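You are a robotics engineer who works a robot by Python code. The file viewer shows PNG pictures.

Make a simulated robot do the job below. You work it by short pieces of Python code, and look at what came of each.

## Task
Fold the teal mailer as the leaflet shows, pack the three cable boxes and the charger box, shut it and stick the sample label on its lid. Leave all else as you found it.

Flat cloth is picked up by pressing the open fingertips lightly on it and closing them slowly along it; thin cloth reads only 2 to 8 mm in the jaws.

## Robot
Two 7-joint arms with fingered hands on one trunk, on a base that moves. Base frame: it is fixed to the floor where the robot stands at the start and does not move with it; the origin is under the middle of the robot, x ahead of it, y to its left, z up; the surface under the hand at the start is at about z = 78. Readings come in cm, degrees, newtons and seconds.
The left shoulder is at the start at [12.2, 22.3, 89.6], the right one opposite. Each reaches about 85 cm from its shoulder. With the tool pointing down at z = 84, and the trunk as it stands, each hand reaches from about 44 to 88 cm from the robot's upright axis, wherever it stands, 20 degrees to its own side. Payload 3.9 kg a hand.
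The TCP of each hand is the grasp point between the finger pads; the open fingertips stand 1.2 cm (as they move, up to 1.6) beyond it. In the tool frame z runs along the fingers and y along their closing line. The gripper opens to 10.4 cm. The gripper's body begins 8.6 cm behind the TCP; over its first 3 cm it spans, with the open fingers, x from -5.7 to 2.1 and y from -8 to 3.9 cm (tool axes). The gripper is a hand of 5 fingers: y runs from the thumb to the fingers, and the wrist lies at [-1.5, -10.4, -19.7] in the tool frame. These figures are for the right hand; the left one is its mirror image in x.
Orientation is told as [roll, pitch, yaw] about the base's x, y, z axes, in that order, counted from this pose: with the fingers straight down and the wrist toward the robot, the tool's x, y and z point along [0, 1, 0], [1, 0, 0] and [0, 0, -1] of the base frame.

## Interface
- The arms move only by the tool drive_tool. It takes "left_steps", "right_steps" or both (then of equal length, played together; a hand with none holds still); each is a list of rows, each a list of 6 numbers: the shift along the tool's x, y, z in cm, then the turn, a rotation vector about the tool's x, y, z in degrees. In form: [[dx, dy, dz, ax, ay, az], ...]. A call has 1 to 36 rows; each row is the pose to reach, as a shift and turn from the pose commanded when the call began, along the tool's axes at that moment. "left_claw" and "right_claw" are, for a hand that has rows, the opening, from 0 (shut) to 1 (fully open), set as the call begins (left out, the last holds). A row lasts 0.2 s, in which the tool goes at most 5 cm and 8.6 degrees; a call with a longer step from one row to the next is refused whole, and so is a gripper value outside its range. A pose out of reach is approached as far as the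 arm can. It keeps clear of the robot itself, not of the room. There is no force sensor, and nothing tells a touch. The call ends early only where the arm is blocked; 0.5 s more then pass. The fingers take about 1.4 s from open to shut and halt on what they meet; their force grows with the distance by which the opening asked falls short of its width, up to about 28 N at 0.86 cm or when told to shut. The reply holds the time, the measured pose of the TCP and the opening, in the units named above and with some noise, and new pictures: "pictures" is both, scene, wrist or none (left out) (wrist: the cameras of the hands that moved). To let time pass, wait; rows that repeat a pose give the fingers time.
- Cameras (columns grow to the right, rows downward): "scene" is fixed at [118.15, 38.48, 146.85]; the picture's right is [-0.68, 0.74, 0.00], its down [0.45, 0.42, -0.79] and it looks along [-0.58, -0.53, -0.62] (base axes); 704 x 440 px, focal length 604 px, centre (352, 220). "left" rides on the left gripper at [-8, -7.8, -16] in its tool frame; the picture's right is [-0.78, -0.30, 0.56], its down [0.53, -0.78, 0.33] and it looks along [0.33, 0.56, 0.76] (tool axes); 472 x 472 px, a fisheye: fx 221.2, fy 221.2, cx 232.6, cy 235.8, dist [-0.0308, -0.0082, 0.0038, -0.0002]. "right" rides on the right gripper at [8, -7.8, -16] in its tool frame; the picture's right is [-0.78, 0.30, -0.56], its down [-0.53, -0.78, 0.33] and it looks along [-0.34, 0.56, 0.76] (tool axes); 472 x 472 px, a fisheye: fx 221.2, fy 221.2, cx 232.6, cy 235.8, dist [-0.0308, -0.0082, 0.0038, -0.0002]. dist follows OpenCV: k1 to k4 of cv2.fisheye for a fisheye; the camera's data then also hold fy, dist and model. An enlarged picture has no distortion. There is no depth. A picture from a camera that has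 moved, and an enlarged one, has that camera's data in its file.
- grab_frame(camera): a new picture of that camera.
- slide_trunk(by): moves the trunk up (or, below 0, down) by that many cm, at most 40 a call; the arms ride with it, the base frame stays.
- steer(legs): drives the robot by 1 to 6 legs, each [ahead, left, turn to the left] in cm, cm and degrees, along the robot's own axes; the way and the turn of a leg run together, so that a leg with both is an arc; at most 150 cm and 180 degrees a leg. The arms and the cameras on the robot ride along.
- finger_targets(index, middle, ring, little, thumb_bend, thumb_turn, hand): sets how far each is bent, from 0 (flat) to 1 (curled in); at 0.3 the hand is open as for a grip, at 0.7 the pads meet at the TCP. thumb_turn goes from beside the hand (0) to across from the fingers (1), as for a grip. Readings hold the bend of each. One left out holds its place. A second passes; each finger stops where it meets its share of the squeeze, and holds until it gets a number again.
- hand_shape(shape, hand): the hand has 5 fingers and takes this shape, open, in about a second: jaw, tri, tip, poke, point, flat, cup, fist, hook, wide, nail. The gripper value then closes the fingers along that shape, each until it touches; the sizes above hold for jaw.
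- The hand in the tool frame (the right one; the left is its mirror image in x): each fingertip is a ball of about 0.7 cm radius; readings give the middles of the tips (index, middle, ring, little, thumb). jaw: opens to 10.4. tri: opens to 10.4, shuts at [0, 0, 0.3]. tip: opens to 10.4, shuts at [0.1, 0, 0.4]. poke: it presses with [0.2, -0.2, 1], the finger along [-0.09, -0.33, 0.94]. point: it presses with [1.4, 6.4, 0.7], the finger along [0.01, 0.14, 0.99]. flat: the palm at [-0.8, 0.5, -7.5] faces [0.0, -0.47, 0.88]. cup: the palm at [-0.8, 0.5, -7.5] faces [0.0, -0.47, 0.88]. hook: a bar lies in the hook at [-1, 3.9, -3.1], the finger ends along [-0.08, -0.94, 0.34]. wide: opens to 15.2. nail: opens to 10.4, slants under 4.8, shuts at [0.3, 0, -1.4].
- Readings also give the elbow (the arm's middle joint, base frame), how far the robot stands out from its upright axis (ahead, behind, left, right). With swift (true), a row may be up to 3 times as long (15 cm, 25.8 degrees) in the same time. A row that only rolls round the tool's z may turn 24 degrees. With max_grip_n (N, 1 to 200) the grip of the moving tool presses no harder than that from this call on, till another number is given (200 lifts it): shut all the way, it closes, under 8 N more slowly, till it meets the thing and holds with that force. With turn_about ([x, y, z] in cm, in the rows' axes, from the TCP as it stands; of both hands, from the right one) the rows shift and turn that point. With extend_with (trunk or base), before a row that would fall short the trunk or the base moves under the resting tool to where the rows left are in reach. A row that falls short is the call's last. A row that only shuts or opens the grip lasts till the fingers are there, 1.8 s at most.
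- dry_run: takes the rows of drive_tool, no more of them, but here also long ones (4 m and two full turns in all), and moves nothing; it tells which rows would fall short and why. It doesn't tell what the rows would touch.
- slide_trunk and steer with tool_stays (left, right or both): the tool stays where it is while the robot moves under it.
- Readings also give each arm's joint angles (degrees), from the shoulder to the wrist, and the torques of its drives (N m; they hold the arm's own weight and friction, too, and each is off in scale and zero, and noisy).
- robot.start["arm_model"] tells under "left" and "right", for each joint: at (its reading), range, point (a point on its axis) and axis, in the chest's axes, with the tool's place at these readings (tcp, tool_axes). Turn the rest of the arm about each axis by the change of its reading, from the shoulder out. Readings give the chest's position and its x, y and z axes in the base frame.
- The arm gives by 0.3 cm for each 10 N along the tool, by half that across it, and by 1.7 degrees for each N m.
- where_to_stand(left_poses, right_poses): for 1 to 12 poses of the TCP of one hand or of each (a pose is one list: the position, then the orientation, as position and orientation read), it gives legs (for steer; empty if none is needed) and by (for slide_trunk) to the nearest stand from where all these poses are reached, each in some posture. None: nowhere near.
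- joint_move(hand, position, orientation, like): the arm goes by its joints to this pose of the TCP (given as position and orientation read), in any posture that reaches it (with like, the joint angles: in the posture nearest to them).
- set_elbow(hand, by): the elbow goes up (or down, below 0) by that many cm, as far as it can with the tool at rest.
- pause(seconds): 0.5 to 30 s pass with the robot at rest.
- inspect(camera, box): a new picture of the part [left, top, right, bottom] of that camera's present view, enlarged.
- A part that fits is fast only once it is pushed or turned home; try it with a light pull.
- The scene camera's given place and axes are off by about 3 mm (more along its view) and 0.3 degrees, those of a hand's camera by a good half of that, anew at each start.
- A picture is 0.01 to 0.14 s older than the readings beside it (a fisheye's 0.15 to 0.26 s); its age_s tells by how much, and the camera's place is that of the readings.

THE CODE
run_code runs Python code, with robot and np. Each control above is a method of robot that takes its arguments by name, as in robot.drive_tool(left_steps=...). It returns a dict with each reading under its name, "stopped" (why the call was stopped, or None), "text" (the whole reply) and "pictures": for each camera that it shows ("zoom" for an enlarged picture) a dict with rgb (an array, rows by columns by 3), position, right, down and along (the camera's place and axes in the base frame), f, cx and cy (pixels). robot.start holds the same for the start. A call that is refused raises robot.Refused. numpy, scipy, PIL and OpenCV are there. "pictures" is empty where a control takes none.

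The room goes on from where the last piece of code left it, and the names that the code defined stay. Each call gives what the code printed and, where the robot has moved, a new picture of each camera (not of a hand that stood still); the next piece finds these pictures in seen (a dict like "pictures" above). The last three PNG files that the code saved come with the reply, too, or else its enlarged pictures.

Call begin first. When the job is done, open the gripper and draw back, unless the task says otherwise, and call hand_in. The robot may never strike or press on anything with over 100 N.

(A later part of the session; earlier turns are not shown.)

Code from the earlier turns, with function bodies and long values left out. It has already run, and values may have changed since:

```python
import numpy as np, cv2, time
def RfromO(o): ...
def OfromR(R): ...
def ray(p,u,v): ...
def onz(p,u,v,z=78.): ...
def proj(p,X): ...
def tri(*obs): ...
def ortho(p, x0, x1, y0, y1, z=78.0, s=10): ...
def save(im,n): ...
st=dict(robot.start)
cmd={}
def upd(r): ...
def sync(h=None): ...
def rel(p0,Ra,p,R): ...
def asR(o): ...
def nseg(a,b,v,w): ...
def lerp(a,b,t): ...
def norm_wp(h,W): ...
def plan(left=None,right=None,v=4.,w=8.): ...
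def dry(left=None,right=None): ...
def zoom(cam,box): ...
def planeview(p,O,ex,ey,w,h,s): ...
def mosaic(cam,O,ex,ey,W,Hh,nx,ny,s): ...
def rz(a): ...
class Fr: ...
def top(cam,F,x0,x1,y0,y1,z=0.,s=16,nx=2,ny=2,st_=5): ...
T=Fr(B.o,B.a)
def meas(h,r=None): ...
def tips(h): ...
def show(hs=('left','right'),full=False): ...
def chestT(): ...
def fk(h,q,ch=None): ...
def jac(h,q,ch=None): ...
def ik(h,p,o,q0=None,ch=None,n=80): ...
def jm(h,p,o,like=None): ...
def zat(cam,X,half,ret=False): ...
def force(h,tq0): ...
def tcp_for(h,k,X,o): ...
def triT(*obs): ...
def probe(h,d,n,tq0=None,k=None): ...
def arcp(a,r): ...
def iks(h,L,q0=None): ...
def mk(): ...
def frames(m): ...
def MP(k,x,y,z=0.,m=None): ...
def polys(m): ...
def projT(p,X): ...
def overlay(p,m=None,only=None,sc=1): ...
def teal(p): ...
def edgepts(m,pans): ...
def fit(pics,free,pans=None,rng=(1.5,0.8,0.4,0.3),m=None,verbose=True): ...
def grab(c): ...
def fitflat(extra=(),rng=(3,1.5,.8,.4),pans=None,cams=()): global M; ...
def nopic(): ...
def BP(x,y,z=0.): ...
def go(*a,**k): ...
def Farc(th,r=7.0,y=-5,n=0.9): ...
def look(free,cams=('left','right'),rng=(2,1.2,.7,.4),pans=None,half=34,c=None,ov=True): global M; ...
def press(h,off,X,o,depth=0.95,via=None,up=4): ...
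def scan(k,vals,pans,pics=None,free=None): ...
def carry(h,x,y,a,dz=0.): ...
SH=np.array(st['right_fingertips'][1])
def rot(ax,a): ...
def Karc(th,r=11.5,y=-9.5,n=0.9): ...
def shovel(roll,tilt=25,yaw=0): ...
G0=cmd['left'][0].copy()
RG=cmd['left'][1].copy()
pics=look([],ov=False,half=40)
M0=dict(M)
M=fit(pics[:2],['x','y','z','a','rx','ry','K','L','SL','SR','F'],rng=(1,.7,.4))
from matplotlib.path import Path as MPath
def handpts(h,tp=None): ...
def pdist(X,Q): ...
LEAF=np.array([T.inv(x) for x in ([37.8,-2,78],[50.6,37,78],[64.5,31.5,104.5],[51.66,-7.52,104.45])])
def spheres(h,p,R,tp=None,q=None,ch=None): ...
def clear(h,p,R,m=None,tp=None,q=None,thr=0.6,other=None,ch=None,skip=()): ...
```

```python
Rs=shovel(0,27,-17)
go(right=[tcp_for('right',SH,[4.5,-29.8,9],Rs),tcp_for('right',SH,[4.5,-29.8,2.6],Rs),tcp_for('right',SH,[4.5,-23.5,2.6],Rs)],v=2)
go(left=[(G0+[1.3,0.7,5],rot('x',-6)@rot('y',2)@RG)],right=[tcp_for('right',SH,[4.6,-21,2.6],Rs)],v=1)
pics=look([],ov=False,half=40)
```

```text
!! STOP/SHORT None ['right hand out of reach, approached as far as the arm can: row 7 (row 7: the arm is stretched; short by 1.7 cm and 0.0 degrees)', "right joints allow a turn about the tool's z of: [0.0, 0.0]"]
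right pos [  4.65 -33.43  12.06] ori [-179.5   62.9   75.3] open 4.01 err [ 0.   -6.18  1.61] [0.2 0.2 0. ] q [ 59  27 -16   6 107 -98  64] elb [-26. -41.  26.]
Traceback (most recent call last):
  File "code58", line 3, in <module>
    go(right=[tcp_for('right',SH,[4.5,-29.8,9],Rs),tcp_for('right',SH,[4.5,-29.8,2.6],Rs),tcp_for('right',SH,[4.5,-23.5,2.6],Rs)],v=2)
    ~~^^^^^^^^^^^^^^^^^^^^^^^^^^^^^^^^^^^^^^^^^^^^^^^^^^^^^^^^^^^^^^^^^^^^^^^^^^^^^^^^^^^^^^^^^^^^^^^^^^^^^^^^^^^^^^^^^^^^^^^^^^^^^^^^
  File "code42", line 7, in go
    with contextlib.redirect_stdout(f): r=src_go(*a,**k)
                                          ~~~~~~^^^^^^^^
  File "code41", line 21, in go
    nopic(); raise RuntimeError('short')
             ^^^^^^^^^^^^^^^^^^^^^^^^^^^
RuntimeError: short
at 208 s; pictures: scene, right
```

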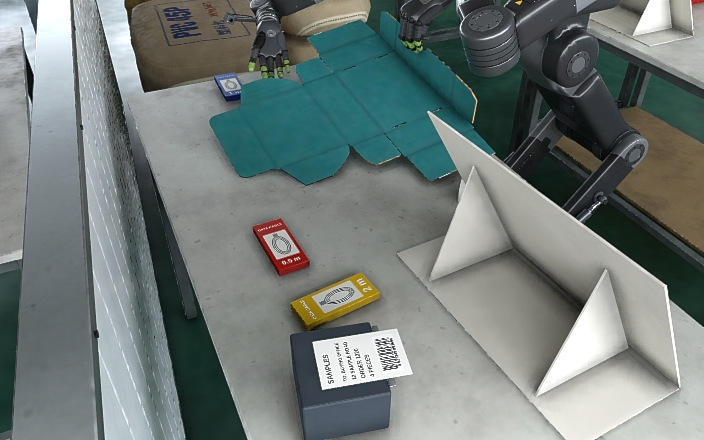

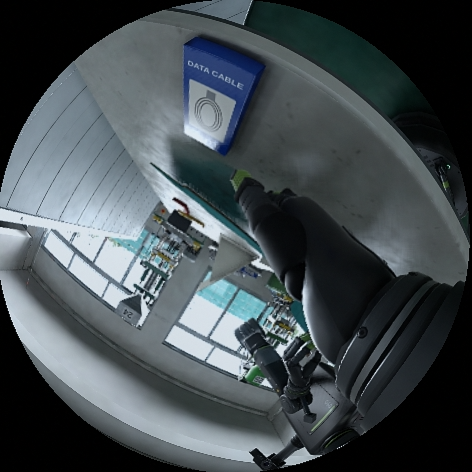

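```python
r=upd(robot.slide_trunk(by=-5,tool_stays='both')); print(r['stopped'],chestT()[0]); show(); sync('right')
Rs=shovel(0,27,-17)
go(right=[tcp_for('right',SH,[4.5,-28.5,2.8],Rs),tcp_for('right',SH,[4.5,-23.5,2.6],Rs)],v=2)
go(left=[(G0+[1.3,0.7,5],rot('x',-6)@rot('y',2)@RG)],right=[tcp_for('right',SH,[4.6,-21,2.6],Rs)],v=1)
pics=look([],ov=False,half=40)
```

```text
None [-55.67  -4.21  40.43]
left pos [-24.27 -12.13  14.67] ori [-10.    0.5  -2.2] open 0.0 err [ 0.15 -0.05 -0.06] [-0.  -0.1 -0.1] q [  68    6  -87  129   32 -110  109] elb [-22.  20.  27.]
right pos [  4.63 -33.45  12.02] ori [-179.4   63.    75.4] open 4.01 err [-0.03 -0.01 -0.04] [-0.1  0.1  0. ] q [ 61  27 -17   2 107 -98  63] elb [-25. -41.  27.]
right pos [  4.76 -27.34  10.47] ori [179.7  62.9  74.4] open 4.01 err [ 0.11 -0.09  0.02] [ 0.1 -0.2 -0.2] q [ 43  25 -11  36 107 -87  78] elb [-31. -40.  19.]
left pos [-25.65 -12.64  11.73] ori [-6.  -3.3 -1.8] open 0.0 err [-0.03 -0.06  0.  ] [-0.1 -0.1 -0.1] q [  70    2  -97  126   28 -112  115] elb [-21.  17.  28.]
right pos [  4.75 -24.91  10.43] ori [179.5  62.9  74.4] open 4.01 err [-0.01 -0.15 -0.02] [ 0.  -0.2 -0. ] q [ 41  24 -11  41 107 -84  80] elb [-31. -39.  18.]
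at 212 s; pictures: scene, right, left, a.png
```

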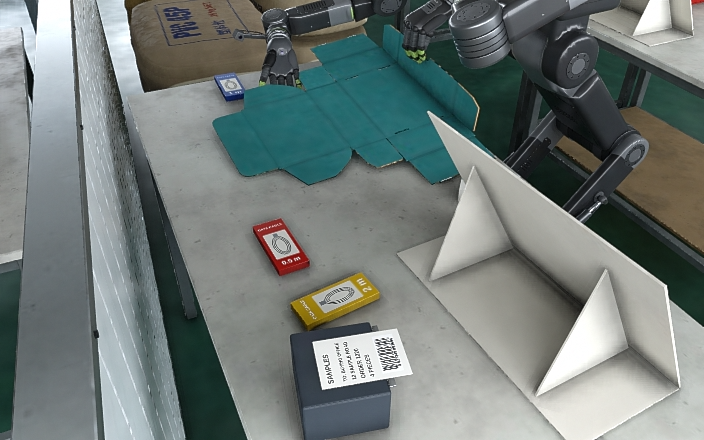

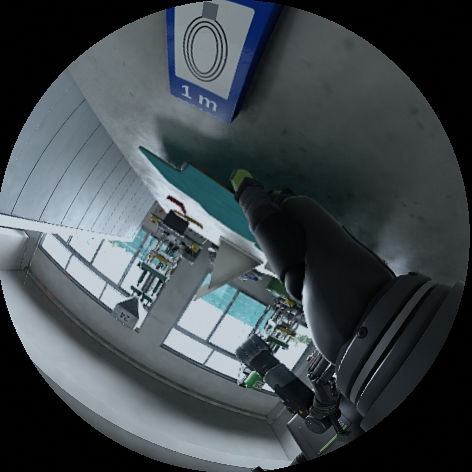

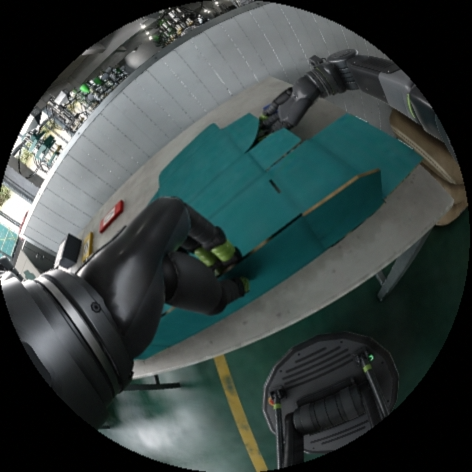

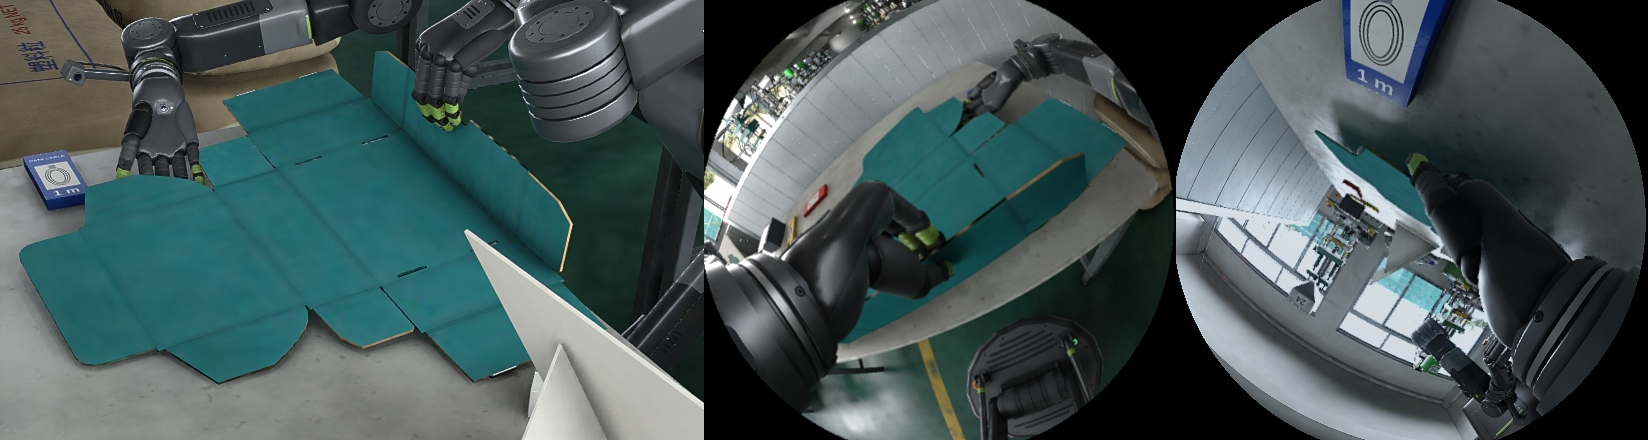

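```python
Rs=shovel(0,33,-12)
go(right=[tcp_for('right',SH,[4.2,-17.8,3.0],Rs)],v=1)
go(left=[(G0+[0.2,0,0.0],RG)],v=1)
go(left=[(None,None)],lc=0.45,quiet=True)
go(left=[(cmd['left'][0]+[1.5,0,6],None),([-18,4,17],[0,-5,-50])],v=3)
upd(robot.hand_shape(shape='point',hand='left'))
M.update(z=1.2,rx=-2,ry=-5,x=M0['x'],y=M0['y'],K=2,L=0,SL=0,SR=0)
pics=look(['x','y','z','a','rx','ry','K'],cams=('left',),half=40,rng=(3,2,1,.6,.4))
```

```text
right pos [  4.62 -22.45  10.46] ori [-180.   57.   80.] open 4.03 err [ 0.08 -0.13  0.03] [0.  0.  0.2] q [ 48  19 -12  25 108 -92  71] elb [-28. -36.  20.]
left pos [-26.65 -13.44   6.81] ori [ 0.3 -5.1 -1.9] open 0.0 err [ 0.08 -0.16  0.08] [ 0.1 -0.1  0.1] q [  63   -3 -102  119   21 -115  111] elb [-24.  15.  23.]
left pos [-18.01   3.83  16.8 ] ori [ -0.2  -5.2 -50. ] open 4.71 err [-0.01 -0.17 -0.2 ] [-0.3  0.  -0. ] q [  96   53 -106  135   53  -46   47] elb [-30.  43.  42.]
{'x': -17.65, 'y': -7.95, 'z': 2.1, 'a': 4.9, 'rx': -4.6, 'ry': -4.3, 'K': -2.1} n [250, 257] med 0.14
at 222 s; pictures: scene, right, left, a.png
```

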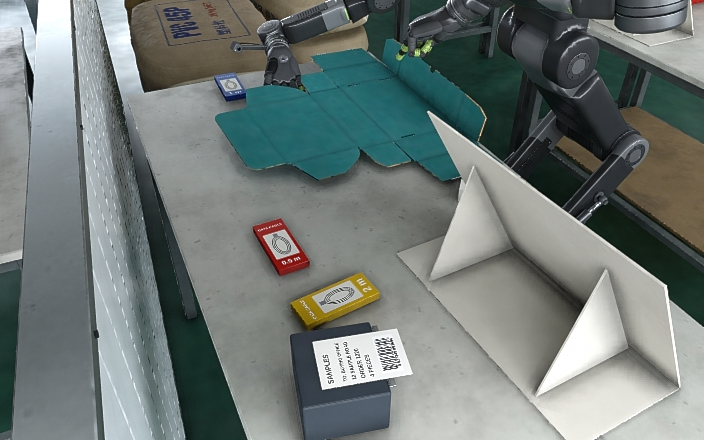

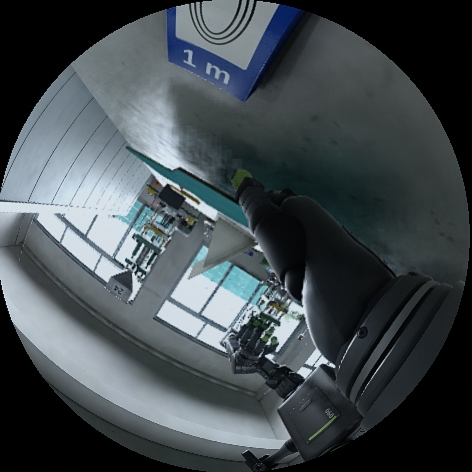

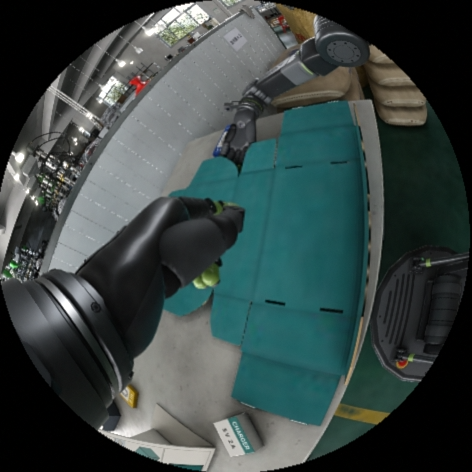

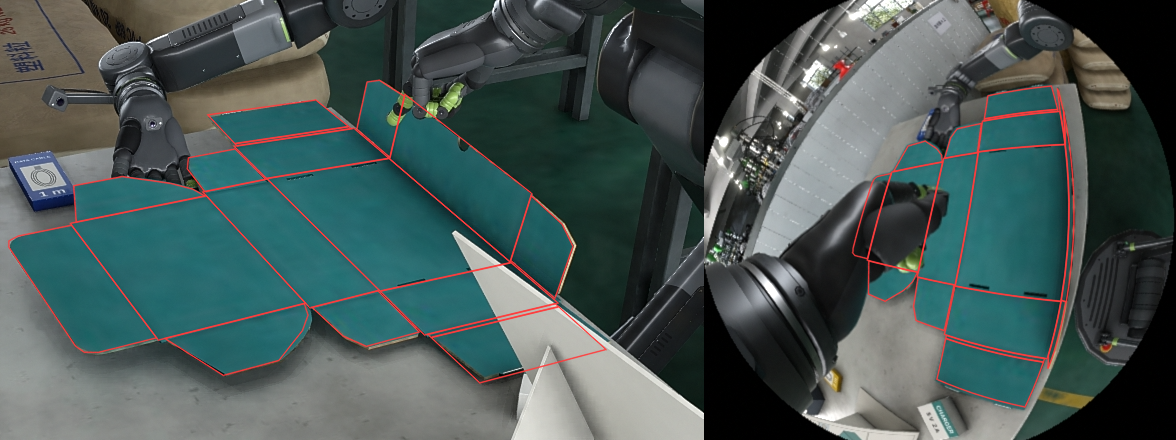

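```python
PL=np.array(st['left_fingertips'][0])
def mm(**k):
    m=dict(M); m.update(z=0,rx=0,ry=0); m.update(k); return m
for X,o in ((BP(3,-2,1),[0,-5,-25]),(BP(3,-2,1),[0,-5,-40]),(BP(2,0,1),[0,-5,-30])):
    clear('left',*tcp_for('left',PL,X,o),m=mm(K=90,L=15),skip=('base','table'))
for X,o in ((BP(-1,0,1),[0,-5,-20]),(BP(0,0,1),[0,-10,-20])):
    clear('left',*tcp_for('left',PL,X,o),m=mm(K=133,L=0),skip=('base','table'))
def Kpose(th):
    L=0.33*min(th,43); m=mm(K=th,L=L); ang=th+L
    ro=np.interp(ang,[0,25,110],[0,15,85]); ya=np.interp(ang,[0,25,110],[-14,-10,12])
    return tcp_for('right',SH,MP('L',21.0,-9.3,-0.95,m),shovel(ro,33,ya)),m
q=None
for th in (14,25,40,55,70,85):
    (p,R),m=Kpose(th); q=clear('right',p,R,m=m,q=q,other=('left',*tcp_for('left',PL,BP(3,-2,1),[0,-5,-30])))
```

```text
[-19.4  -5.9   0.7] q [ 54  26 -96 120   9 -77  77]  
[-18.2  -4.8   0.7] q [ 58  32 -96 119  16 -60  62]  
[-20.2  -3.6   0.7] q [ 54  32 -96 123   9 -71  72]  
[-23.8  -4.7   0.7] q [ 49  26 -97 126   2 -87  82]  F:th-0.9
[-22.8  -4.7   0.2] q [ 44  27 -95 125  -7 -84  80]  F:th-0.7
[  3.1 -20.1  10. ] q [ 55  15  -7   8 101 -97  51]  K:litT+0.0,lit+0.2 | L:ring-0.8,ringT-0.6,litT+0.0 | eKR:lit-0.9,litK-0.3,ringK+0.3 | wR:th-1.1,idx-0.9,ring-0.9 | table:litT+0.5
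[  1.2 -20.2  12.3] q [ 48  17  -7  25 104 -98  50]  K:litT-0.3,lit+0.4 | L:ringT-0.7,ring-0.6,litT-0.2 | eKR:lit-0.6,litT+0.0,litK+0.2 | wR:ring-0.9,th-0.8,idx-0.8
[ -2.3 -20.4  14.7] q [ 42  21 -12  41 111 -98  43]  K:litT-0.4 | L:ringT-0.8,ring-0.4,litT-0.1 | eKR:lit-0.2,litT-0.2 | wR:idxK-1.1,ring-0.8,th-0.6
[ -5.9 -20.7  16.2] q [ 37  26 -15  55 116 -96  36]  K:litT-0.3 | L:ringT-0.9,ring-0.3,litT+0.1 | eKR:litT-0.1,lit+0.2 | wR:th-1.0,idxK-1.0,ring-0.8
[ -9.8 -20.9  16.7] q [ 31  31 -16  68 118 -92  29]  K:litT-0.0 | L:ringT-0.9,ring-0.2,litT+0.3 | eKR:litT+0.2 | wR:th-1.1,midK-1.1,ring-0.8
[-13.8 -21.1  16.3] q [ 24  36 -15  80 118 -88  20]  K:litT+0.3 | L:ringT-0.8,ring-0.1,litT+0.6 | eKR:litT+0.4 | wR:midK-1.0,ring-0.9,litT-0.7
at 222 s; pictures: none, as the robot has not moved
```

```python
oL=[0,-8,-30]
go(left=[tcp_for('left',PL,BP(3,-2,10),oL),tcp_for('left',PL,BP(3,-2,4),oL)],quiet=True); tqL=np.array(st['left_joint torques'])
go(left=[tcp_for('left',PL,BP(3,-2,0.6),oL)],v=0.8); print(force('left',tqL))
probe('left',[0,0,-0.3],2,tqL)
M.update(z=0,rx=0,ry=0,K=14,L=4)
pics=look(['x','y','a','K','L'],cams=('left',),half=40,rng=(3,2,1,.6,.4))
```

```text
left pos [-18.97  -5.57   0.17] ori [ -0.1  -8.5 -30.3] open 9.64 err [ 0.03 -0.03  0.18] [-0.3 -0.4 -0.3] q [  66   26 -110  120    6  -68   88] elb [-25.  31.  26.]
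[ 0.25 -0.28  4.94]
[-19.    -5.54  -0.31] err [ 0.02 -0.05  0.15] F [1.1 1.  6.1] bend [0.28, 1.0, 1.0, 1.0, 0.99, 0.87] tip [0.96 5.45 5.86 6.23 3.04]
[-19.    -5.54  -0.61] err [ 0.15 -0.24  0.4 ] F [ 1.4 -0.   8.3] bend [0.28, 1.0, 1.0, 1.0, 0.99, 0.87] tip [0.85 5.39 5.8  6.16 3.  ]
{'x': -17.73, 'y': -7.87, 'a': 4.9, 'K': 19.4, 'L': -0.7} n [259, 244] med 0.11
at 227 s; pictures: scene, left, a.png
```

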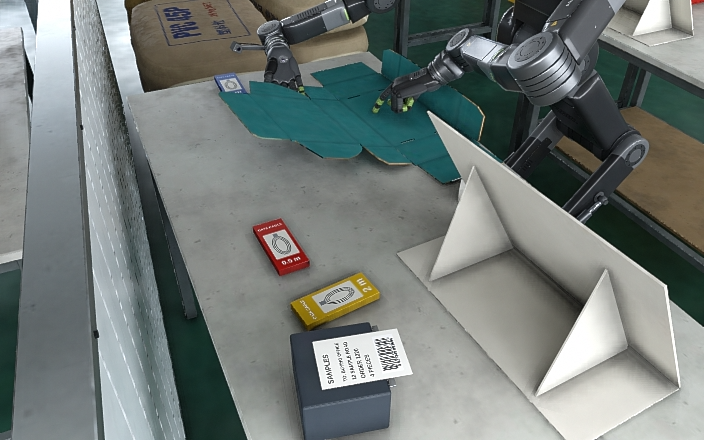

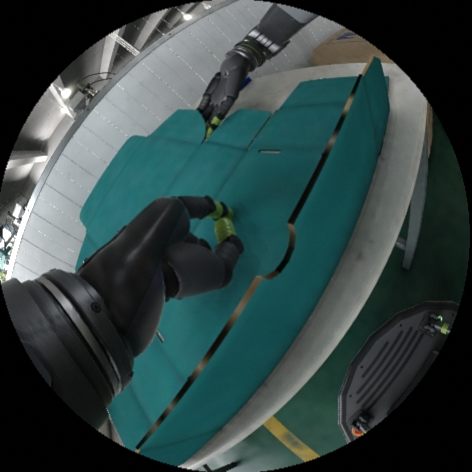

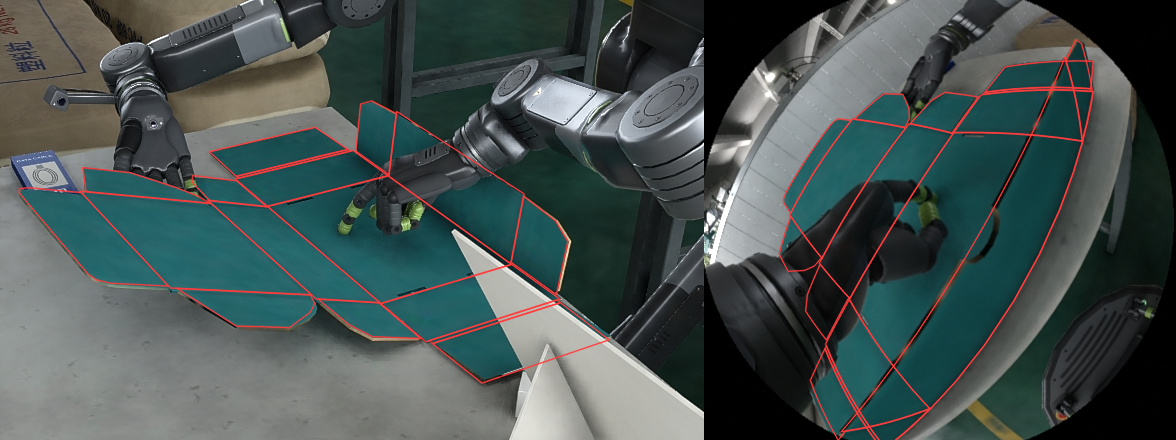

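```python
probe('left',[0,0,-0.15],1,tqL)
def Kpose(th):
    L=0.2*min(th,43); m=mm(K=th,L=L); ang=th+L
    ro=np.interp(ang,[0,25,110],[0,12,85]); ya=np.interp(ang,[0,25,110],[-14,-13,10])
    return tcp_for('right',SH,MP('L',20.5,-9.6,-1.6,m),shovel(ro,30,ya)),m
go(right=[Kpose(th)[0] for th in (22,30,40,48,56)],v=1.3,w=5)
M.update(K=56,L=8)
pics=look(['x','y','a','K','L'],cams=('left',),half=44,c=[-8,-8,12],rng=(3,2,1,.6,.4))
```

```text
[-19.    -5.54  -0.76] err [ 0.05 -0.24  0.26] F [-0.6  1.  11.2] bend [0.28, 1.0, 1.0, 1.0, 0.99, 0.87] tip [0.64 5.09 5.5  5.87 2.72]
right pos [ -5.24 -20.6   15.81] ori [116.9  35.4  42.4] open 4.07 err [ 0.04 -0.11  0.06] [ 0.1 -0.7 -0.3] q [ 33  22  -5  60 109 -95  44] elb [-35. -39.  15.]
{'x': -18.36, 'y': -7.92, 'a': 7.0, 'K': 53.3, 'L': 5.5} n [226, 244] med 0.12
at 231 s; pictures: scene, right, left, a.png
```

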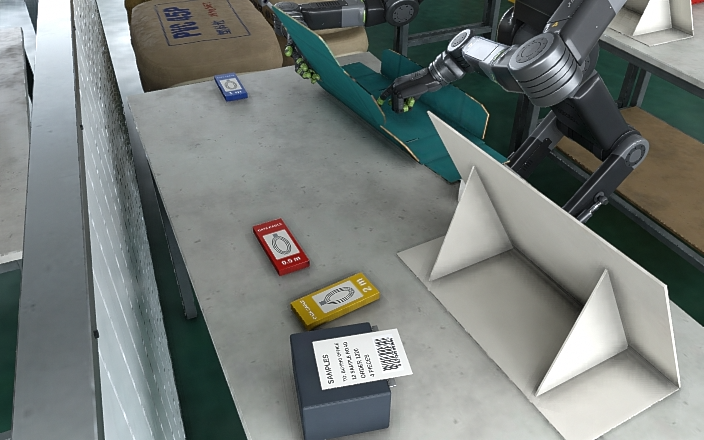

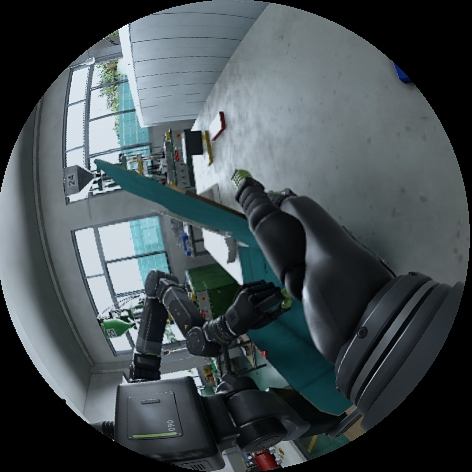

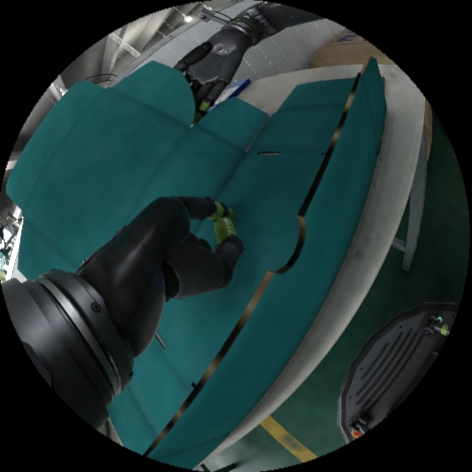

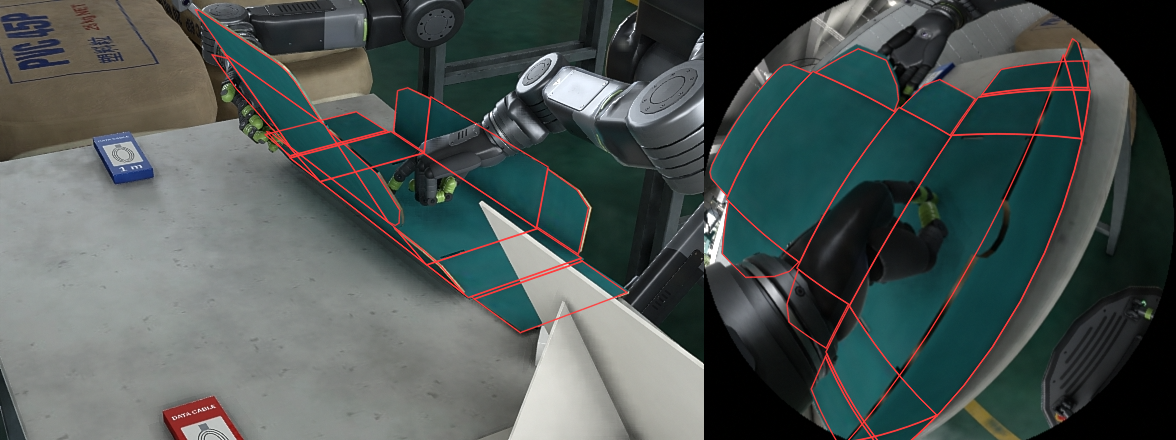

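```python
q=None
for th in (70,85,98):
    (p,R),m=Kpose(th); q=clear('right',p,R,m=m,q=q,other=('left',*cmd['left']),skip=('L','wR','K','eKR'))
clear('left',*cmd['left'],m=mm(K=98,L=9),skip=('base','table'))
go(right=[Kpose(th)[0] for th in (64,72,80,88,97)],v=1.3,w=5)
M.update(K=94,L=7)
pics=look(['x','y','a','K','L'],cams=('left',),half=44,c=[-12,-8,12],rng=(3,2,1,.6,.4))
```

```text
[ -9.  -20.4  16.4] q [ 30  28 -12  67 115 -92  34]  
[-12.9 -20.8  16.2] q [ 24  33 -13  78 118 -89  24]  
[-16.3 -21.1  15.2] q [ 18  36 -11  87 117 -86  15]  
[-19.   -5.5  -0.8] q [ 52  29 -96 119   4 -68  74]  
right pos [-16.16 -21.17  15.3 ] ori [86.4 11.4 37.1] open 4.01 err [-0.15 -0.07 -0.01] [ 0.1 -0.7 -0.2] q [ 17  27   0  87 108 -95  19] elb [-43. -41.  12.]
{'x': -18.22, 'y': -7.98, 'a': 6.5, 'K': 97.4, 'L': 6.5} n [185, 173] med 0.09
at 234 s; pictures: scene, right, left, a.png
```

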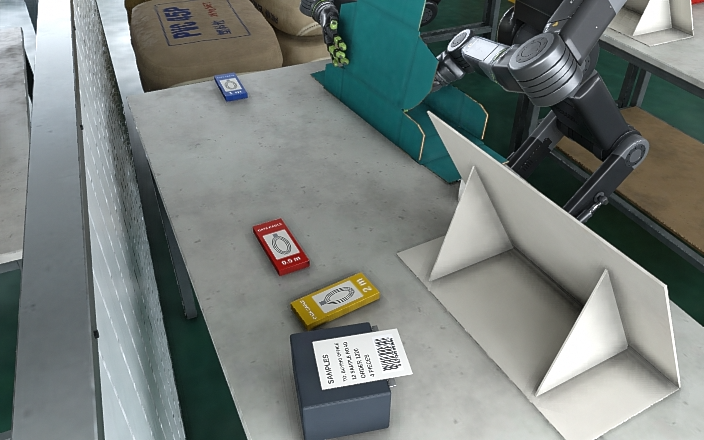

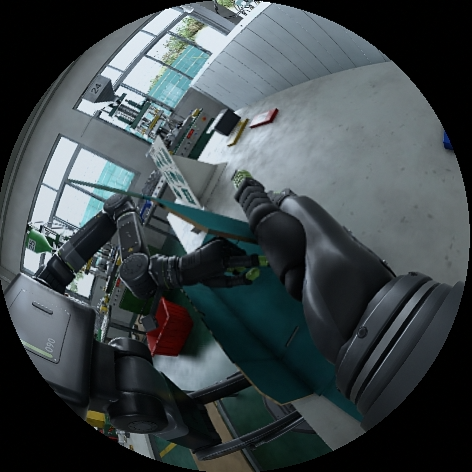

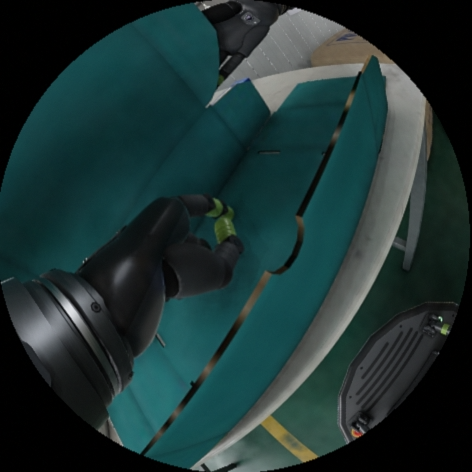

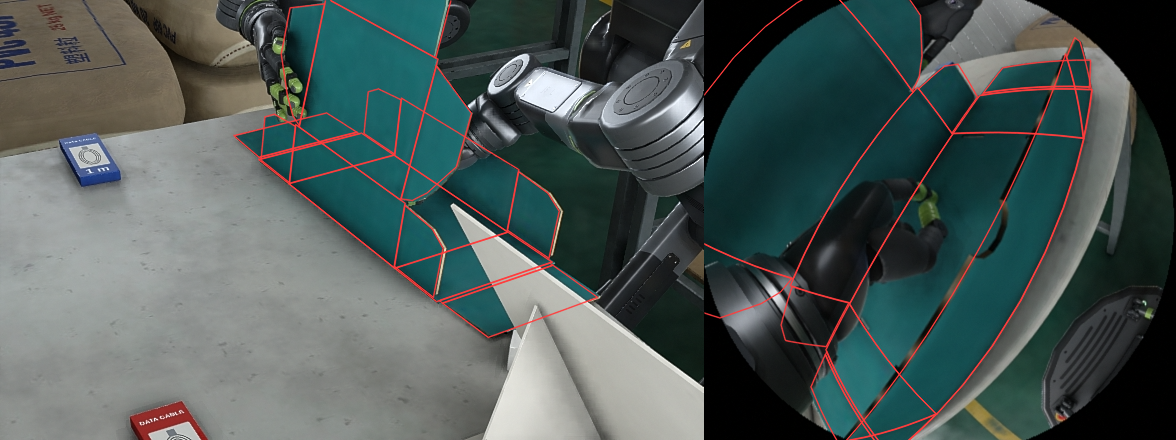

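```python
go(right=[Kpose(th)[0] for th in (85,72,60,52)],v=1.5,w=6,quiet=True)
M.update(K=53,L=0)
tqL=press('left',PL,BP(-0.3,-3.5,0),[0,-10,-20],depth=1.15,up=2)
pics=look(['x','y','a','K','L','F'],cams=('left',),half=44,c=[-12,-8,12],rng=(3,2,1,.6,.4))
def Kpose2(th):
    L=0.12*min(max(th-53,0),43); m=mm(K=th,L=L); ang=th+L
    ro=np.interp(ang,[0,25,110,140],[0,12,88,120]); ya=np.interp(ang,[0,25,110,140],[-14,-13,14,26])
    return tcp_for('right',SH,MP('L',19.3,-9.0,-1.6,m),shovel(ro,30,ya)),m
q=None
for th in (60,85,100,115,125,135):
    (p,R),m=Kpose2(th); q=clear('right',p,R,m=m,q=q,other=('left',*cmd['left']),skip=('L','wR','K'))
clear('left',*cmd['left'],m=mm(K=134,L=5),skip=('base','table'))
```

```text
press left [-1.6  3.8 11.5] [-0.11 -0.17  0.42] [0.27, 1.0, 1.0, 1.0, 0.99, 0.87]
{'x': -18.37, 'y': -7.7, 'a': 6.3, 'K': 57.2, 'L': -1.7, 'F': 79.9} n [249, 255] med 0.12
[ -6.3 -19.5  15. ] q [ 33  25 -13  60 114 -92  44]  eKR:lit-1.0,litK+0.2,ring+0.3
[-12.7 -20.   15.2] q [ 25  32 -14  77 115 -88  25]  eKR:lit-0.2,litT+0.6
[-16.4 -20.2  14. ] q [ 18  37 -12  88 114 -83  14]  eKR:lit+0.2
[-19.8 -20.4  11.8] q [  8  39  -8  98 111 -77   0]  
[-21.7 -20.4   9.8] q [  0  39  -4 104 108 -73 -10]  
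[-23.3 -20.4   7.5] q [ -8  37   0 109 105 -68 -21]  
[-23.3  -8.2  -0.9] q [ 43  21 -96 120  -8 -85  81]  F:th-1.4,palm+0.4,flange+0.6 | T:fore+0.1,wrist+0.3
at 240 s; pictures: scene, right, left, a.png
```

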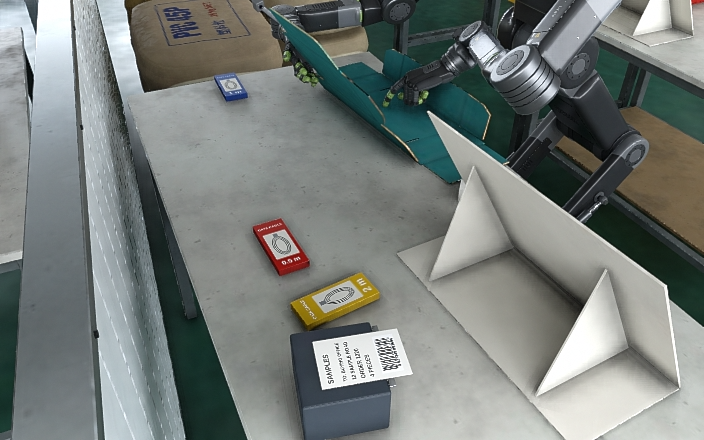

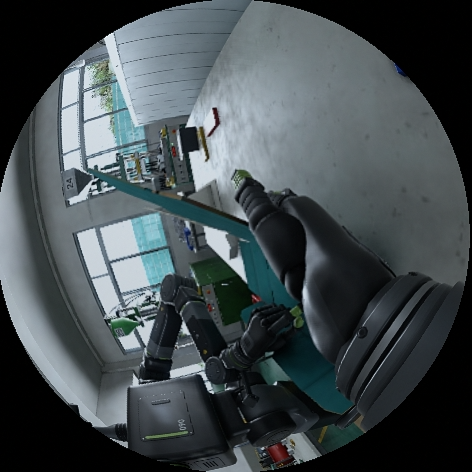

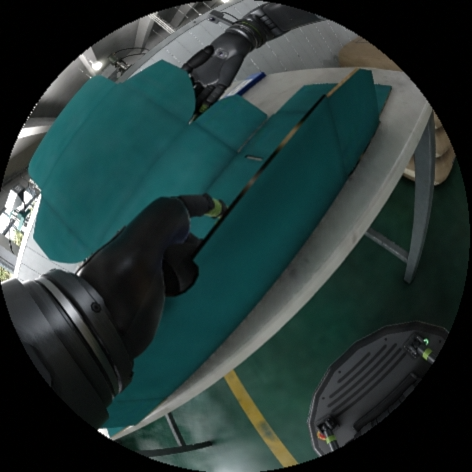

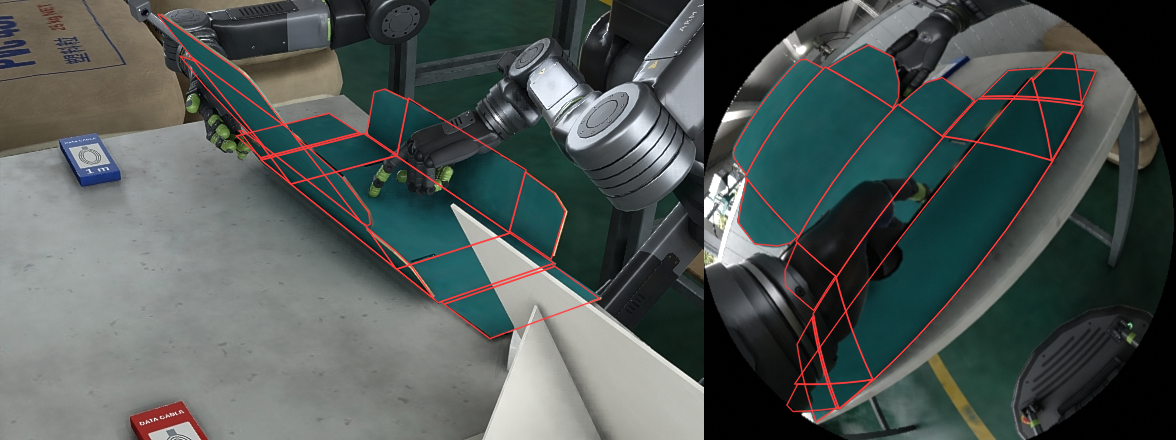

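```python
go(right=[Kpose2(th)[0] for th in (60,72,85,100,110,120)],v=1.3,w=5)
M.update(K=120,L=5)
pics=look(['x','y','a','K','L'],cams=('left',),half=40,c=[-18,-8,10],rng=(2,1,.6,.4))
```

```text
right pos [-20.81 -20.67  10.91] ori [65.5 -2.8 34.2] open 4.01 err [-0.02 -0.27  0.07] [-0.1 -0.3 -0.1] q [  4  28   5 102 100 -87  -2] elb [-49. -42.  11.]
{'x': -18.59, 'y': -7.75, 'a': 5.8, 'K': 116.5, 'L': 3.7} n [167, 151] med 0.09
at 244 s; pictures: scene, right, left, a.png
```

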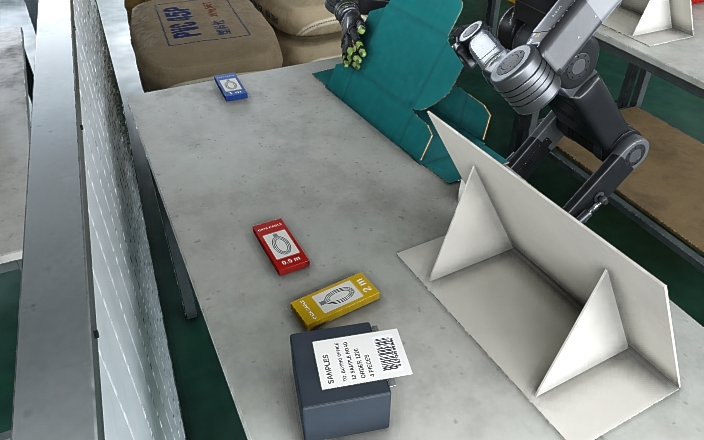

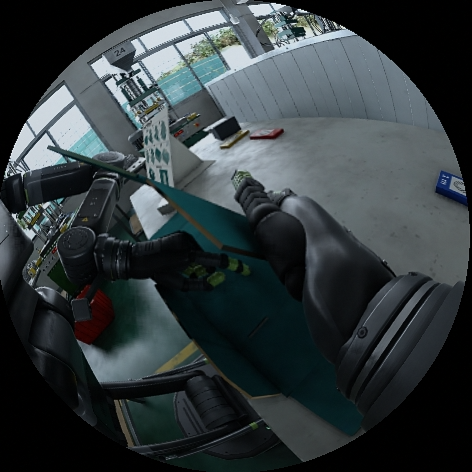

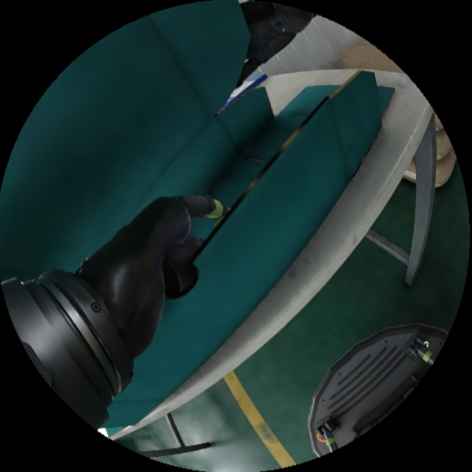

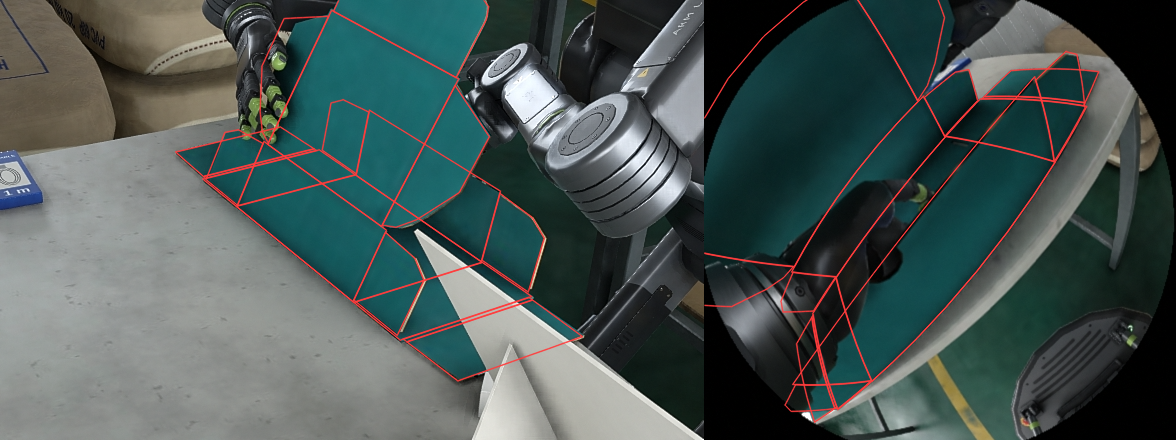

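```python
go(right=[Kpose2(th)[0] for th in (126,131)],v=1.0,w=4,quiet=True)
M.update(K=127,L=4)
pics=look(['x','y','a','K','L'],cams=('left',),half=40,c=[-18,-8,10],rng=(2,1,.6,.4))
go(right=[Kpose2(th)[0] for th in (120,105,90,78)],v=1.5,w=6,quiet=True)
M.update(K=88,L=0)
pics=look(['x','y','a','K','L'],cams=('left',),half=40,c=[-14,-8,10],rng=(3,2,1,.6,.4))
```

```text
{'x': -18.61, 'y': -7.73, 'a': 5.7, 'K': 129.3, 'L': 3.2} n [194, 147] med 0.1
{'x': -18.48, 'y': -7.75, 'a': 5.7, 'K': 86.8, 'L': -0.7} n [185, 201] med 0.1
at 248 s; pictures: scene, right, a.png
```

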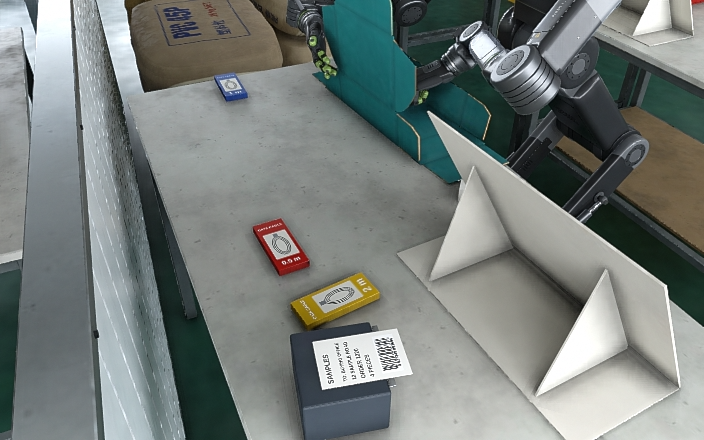

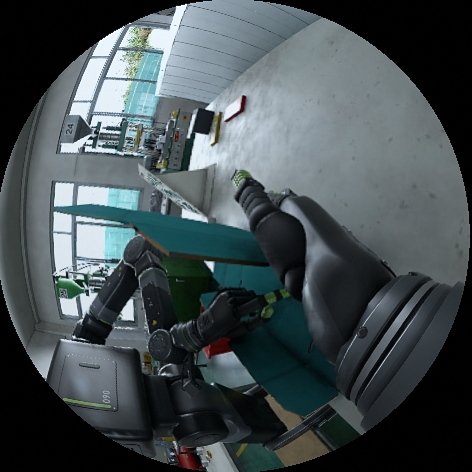

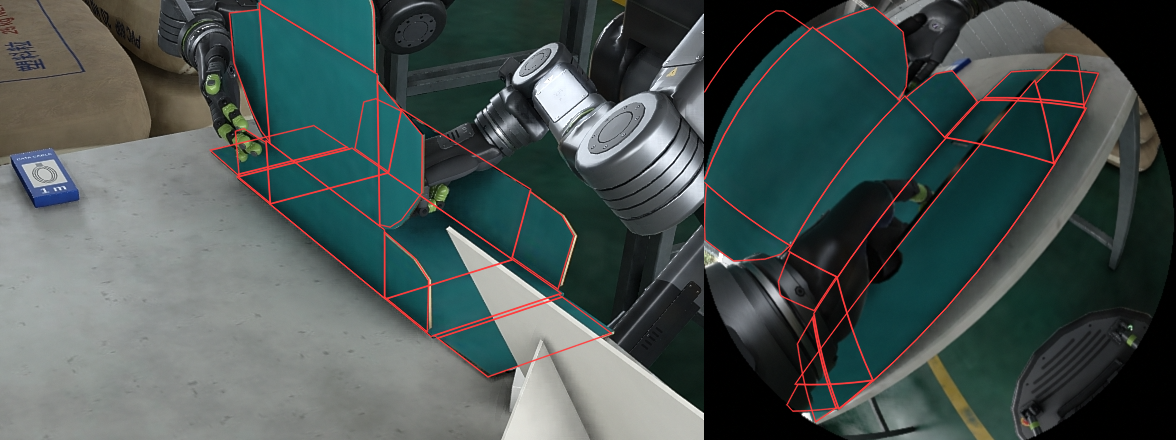

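```python
go(right=[Kpose2(th)[0] for th in (90,105,118,126,132.7)],v=1.3,w=5,quiet=True)
M.update(K=130,L=3)
pics=look(['x','y','a','K','L'],cams=('left',),half=40,c=[-18,-8,10],rng=(2,1,.6,.4))
go(right=[Kpose2(th)[0] for th in (120,105,90,80)],v=1.5,w=6,quiet=True)
go(right=[(cmd['right'][0]+[0,-14,2],None)],quiet=True)
M.update(K=88,L=0)
pics=look(['x','y','a','K','L','wR','eKR'],cams=('left',),half=40,c=[-14,-8,10],rng=(2,1,.6,.4)); show()
```

```text
{'x': -18.58, 'y': -7.74, 'a': 5.8, 'K': 130.5, 'L': 3.6} n [193, 146] med 0.1
{'x': -18.54, 'y': -7.79, 'a': 5.8, 'K': 95.2, 'L': 3.2, 'wR': 2.7, 'eKR': -1.6} n [190, 187] med 0.07
left pos [-23.15  -8.4   -0.52] ori [ -0.4 -11.2 -19.9] open 9.59 err [ 0.11 -0.2   0.4 ] [-0.8 -1.   0. ] q [  58   17 -111  121   -2  -87   97] elb [-26.  26.  22.]
right pos [-11.68 -33.94  17.24] ori [99.  24.7 39.1] open 4.01 err [ 0.02  0.02 -0.13] [ 0.1 -0.3  0. ] q [  32   39   -6   58  119 -107   23] elb [-37. -47.  19.]
at 256 s; pictures: scene, right, a.png
```

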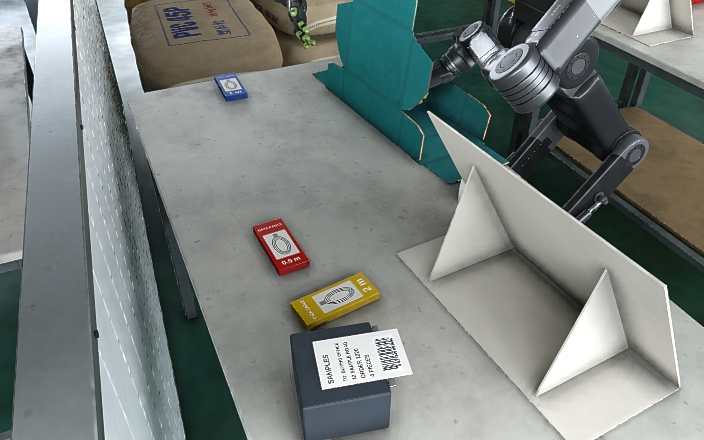

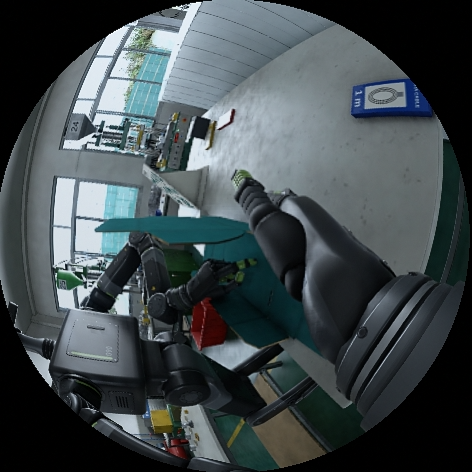

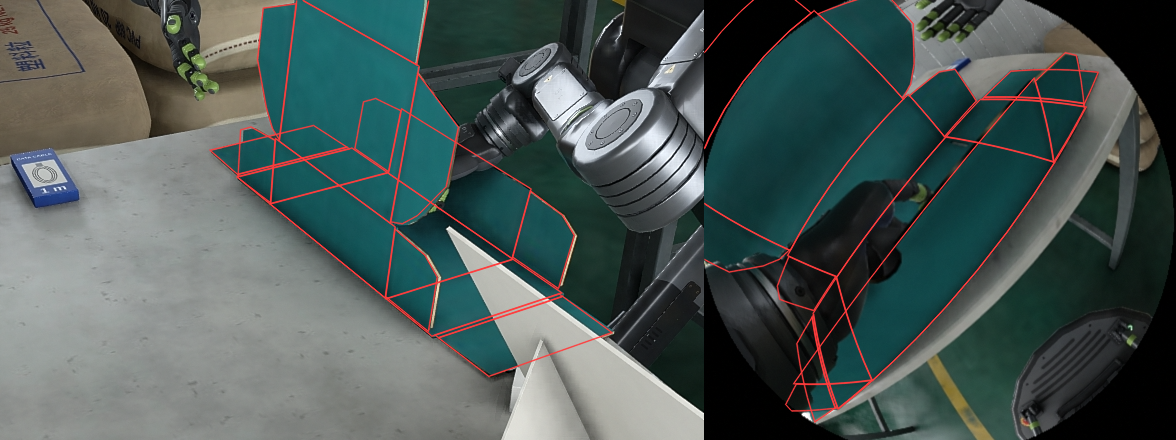

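```python
for i in range(4):
    upd(robot.pause(seconds=0.6 if i<3 else 5))
    M=fit([zat('scene',[-14,-8,10],40),grab('left')],['K','L'],rng=(2,1,.6,.4))
nopic()
```

```text
{'K': 95.2, 'L': 3.1} n [189, 185] med 0.08
{'K': 95.3, 'L': 3.1} n [189, 185] med 0.08
{'K': 95.2, 'L': 3.1} n [189, 185] med 0.08
{'K': 95.2, 'L': 3.2} n [189, 185] med 0.08
at 263 s; pictures: scene
```

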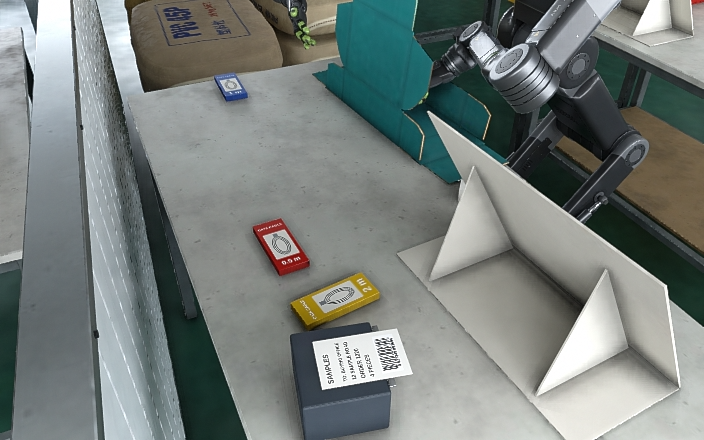

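```python
go(right=[([-13,-38,20],None)],quiet=True)
upd(robot.hand_shape(shape='point',hand='right'))
go(right=[([-14,-40,18],[0,-25,75])])
upd(robot.finger_targets(thumb_bend=0.6,thumb_turn=0.3,hand='right')); print(st['right_fingertips'])
upd(robot.finger_targets(thumb_bend=1.0,thumb_turn=0.3,hand='right')); print(st['right_fingertips'])
upd(robot.finger_targets(thumb_bend=0.0,thumb_turn=1.0,hand='right')); upd(robot.pause(seconds=1)); print(st['right_fingertips'])
upd(robot.finger_targets(thumb_bend=0.3,thumb_turn=1.0,hand='right')); print(st['right_fingertips'])
upd(robot.hand_shape(shape='poke',hand='right')); upd(robot.pause(seconds=1)); print(st['right_fingertips'],st['right_bend'])
save(np.hstack([zat('left',tips('right')[0]+[0,-3,4],12)['rgb'],zat('right',tips('right')[0]+[0,0,0],12)['rgb']]),'a.png')
```

```text
right pos [-14.07 -40.11  17.96] ori [ -0.3 -25.   75.2] open 0.0 err [-0.07 -0.11 -0.04] [-0.1 -0.3  0.1] q [ 15  54  10  90 112 -92 -68] elb [-46. -53.  22.]
[[1.39, 6.25, 0.02], [-1.06, -0.67, -5.72], [-2.42, -1.05, -6.31], [-3.73, -0.98, -6.7], [3.23, -0.36, -0.57]]
[[1.39, 6.25, 0.02], [-1.06, -0.67, -5.72], [-2.42, -1.05, -6.31], [-3.73, -0.98, -6.7], [2.67, 2.98, -2.47]]
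[[1.39, 6.25, 0.02], [-1.06, -0.67, -5.72], [-2.42, -1.05, -6.31], [-3.73, -0.98, -6.7], [0.29, -7.4, -0.47]]
[[1.39, 6.25, 0.02], [-1.06, -0.67, -5.72], [-2.42, -1.05, -6.31], [-3.73, -0.98, -6.7], [-0.02, -5.94, 0.09]]
[[0.18, -0.03, 0.35], [-0.93, -0.41, -4.68], [-2.5, -0.71, -5.53], [-3.73, -0.82, -6.25], [0.59, -0.25, -4.14]] [0.71, 0.93, 0.95, 0.96, 1.0, 1.0]
at 276 s; pictures: scene, right, a.png
```

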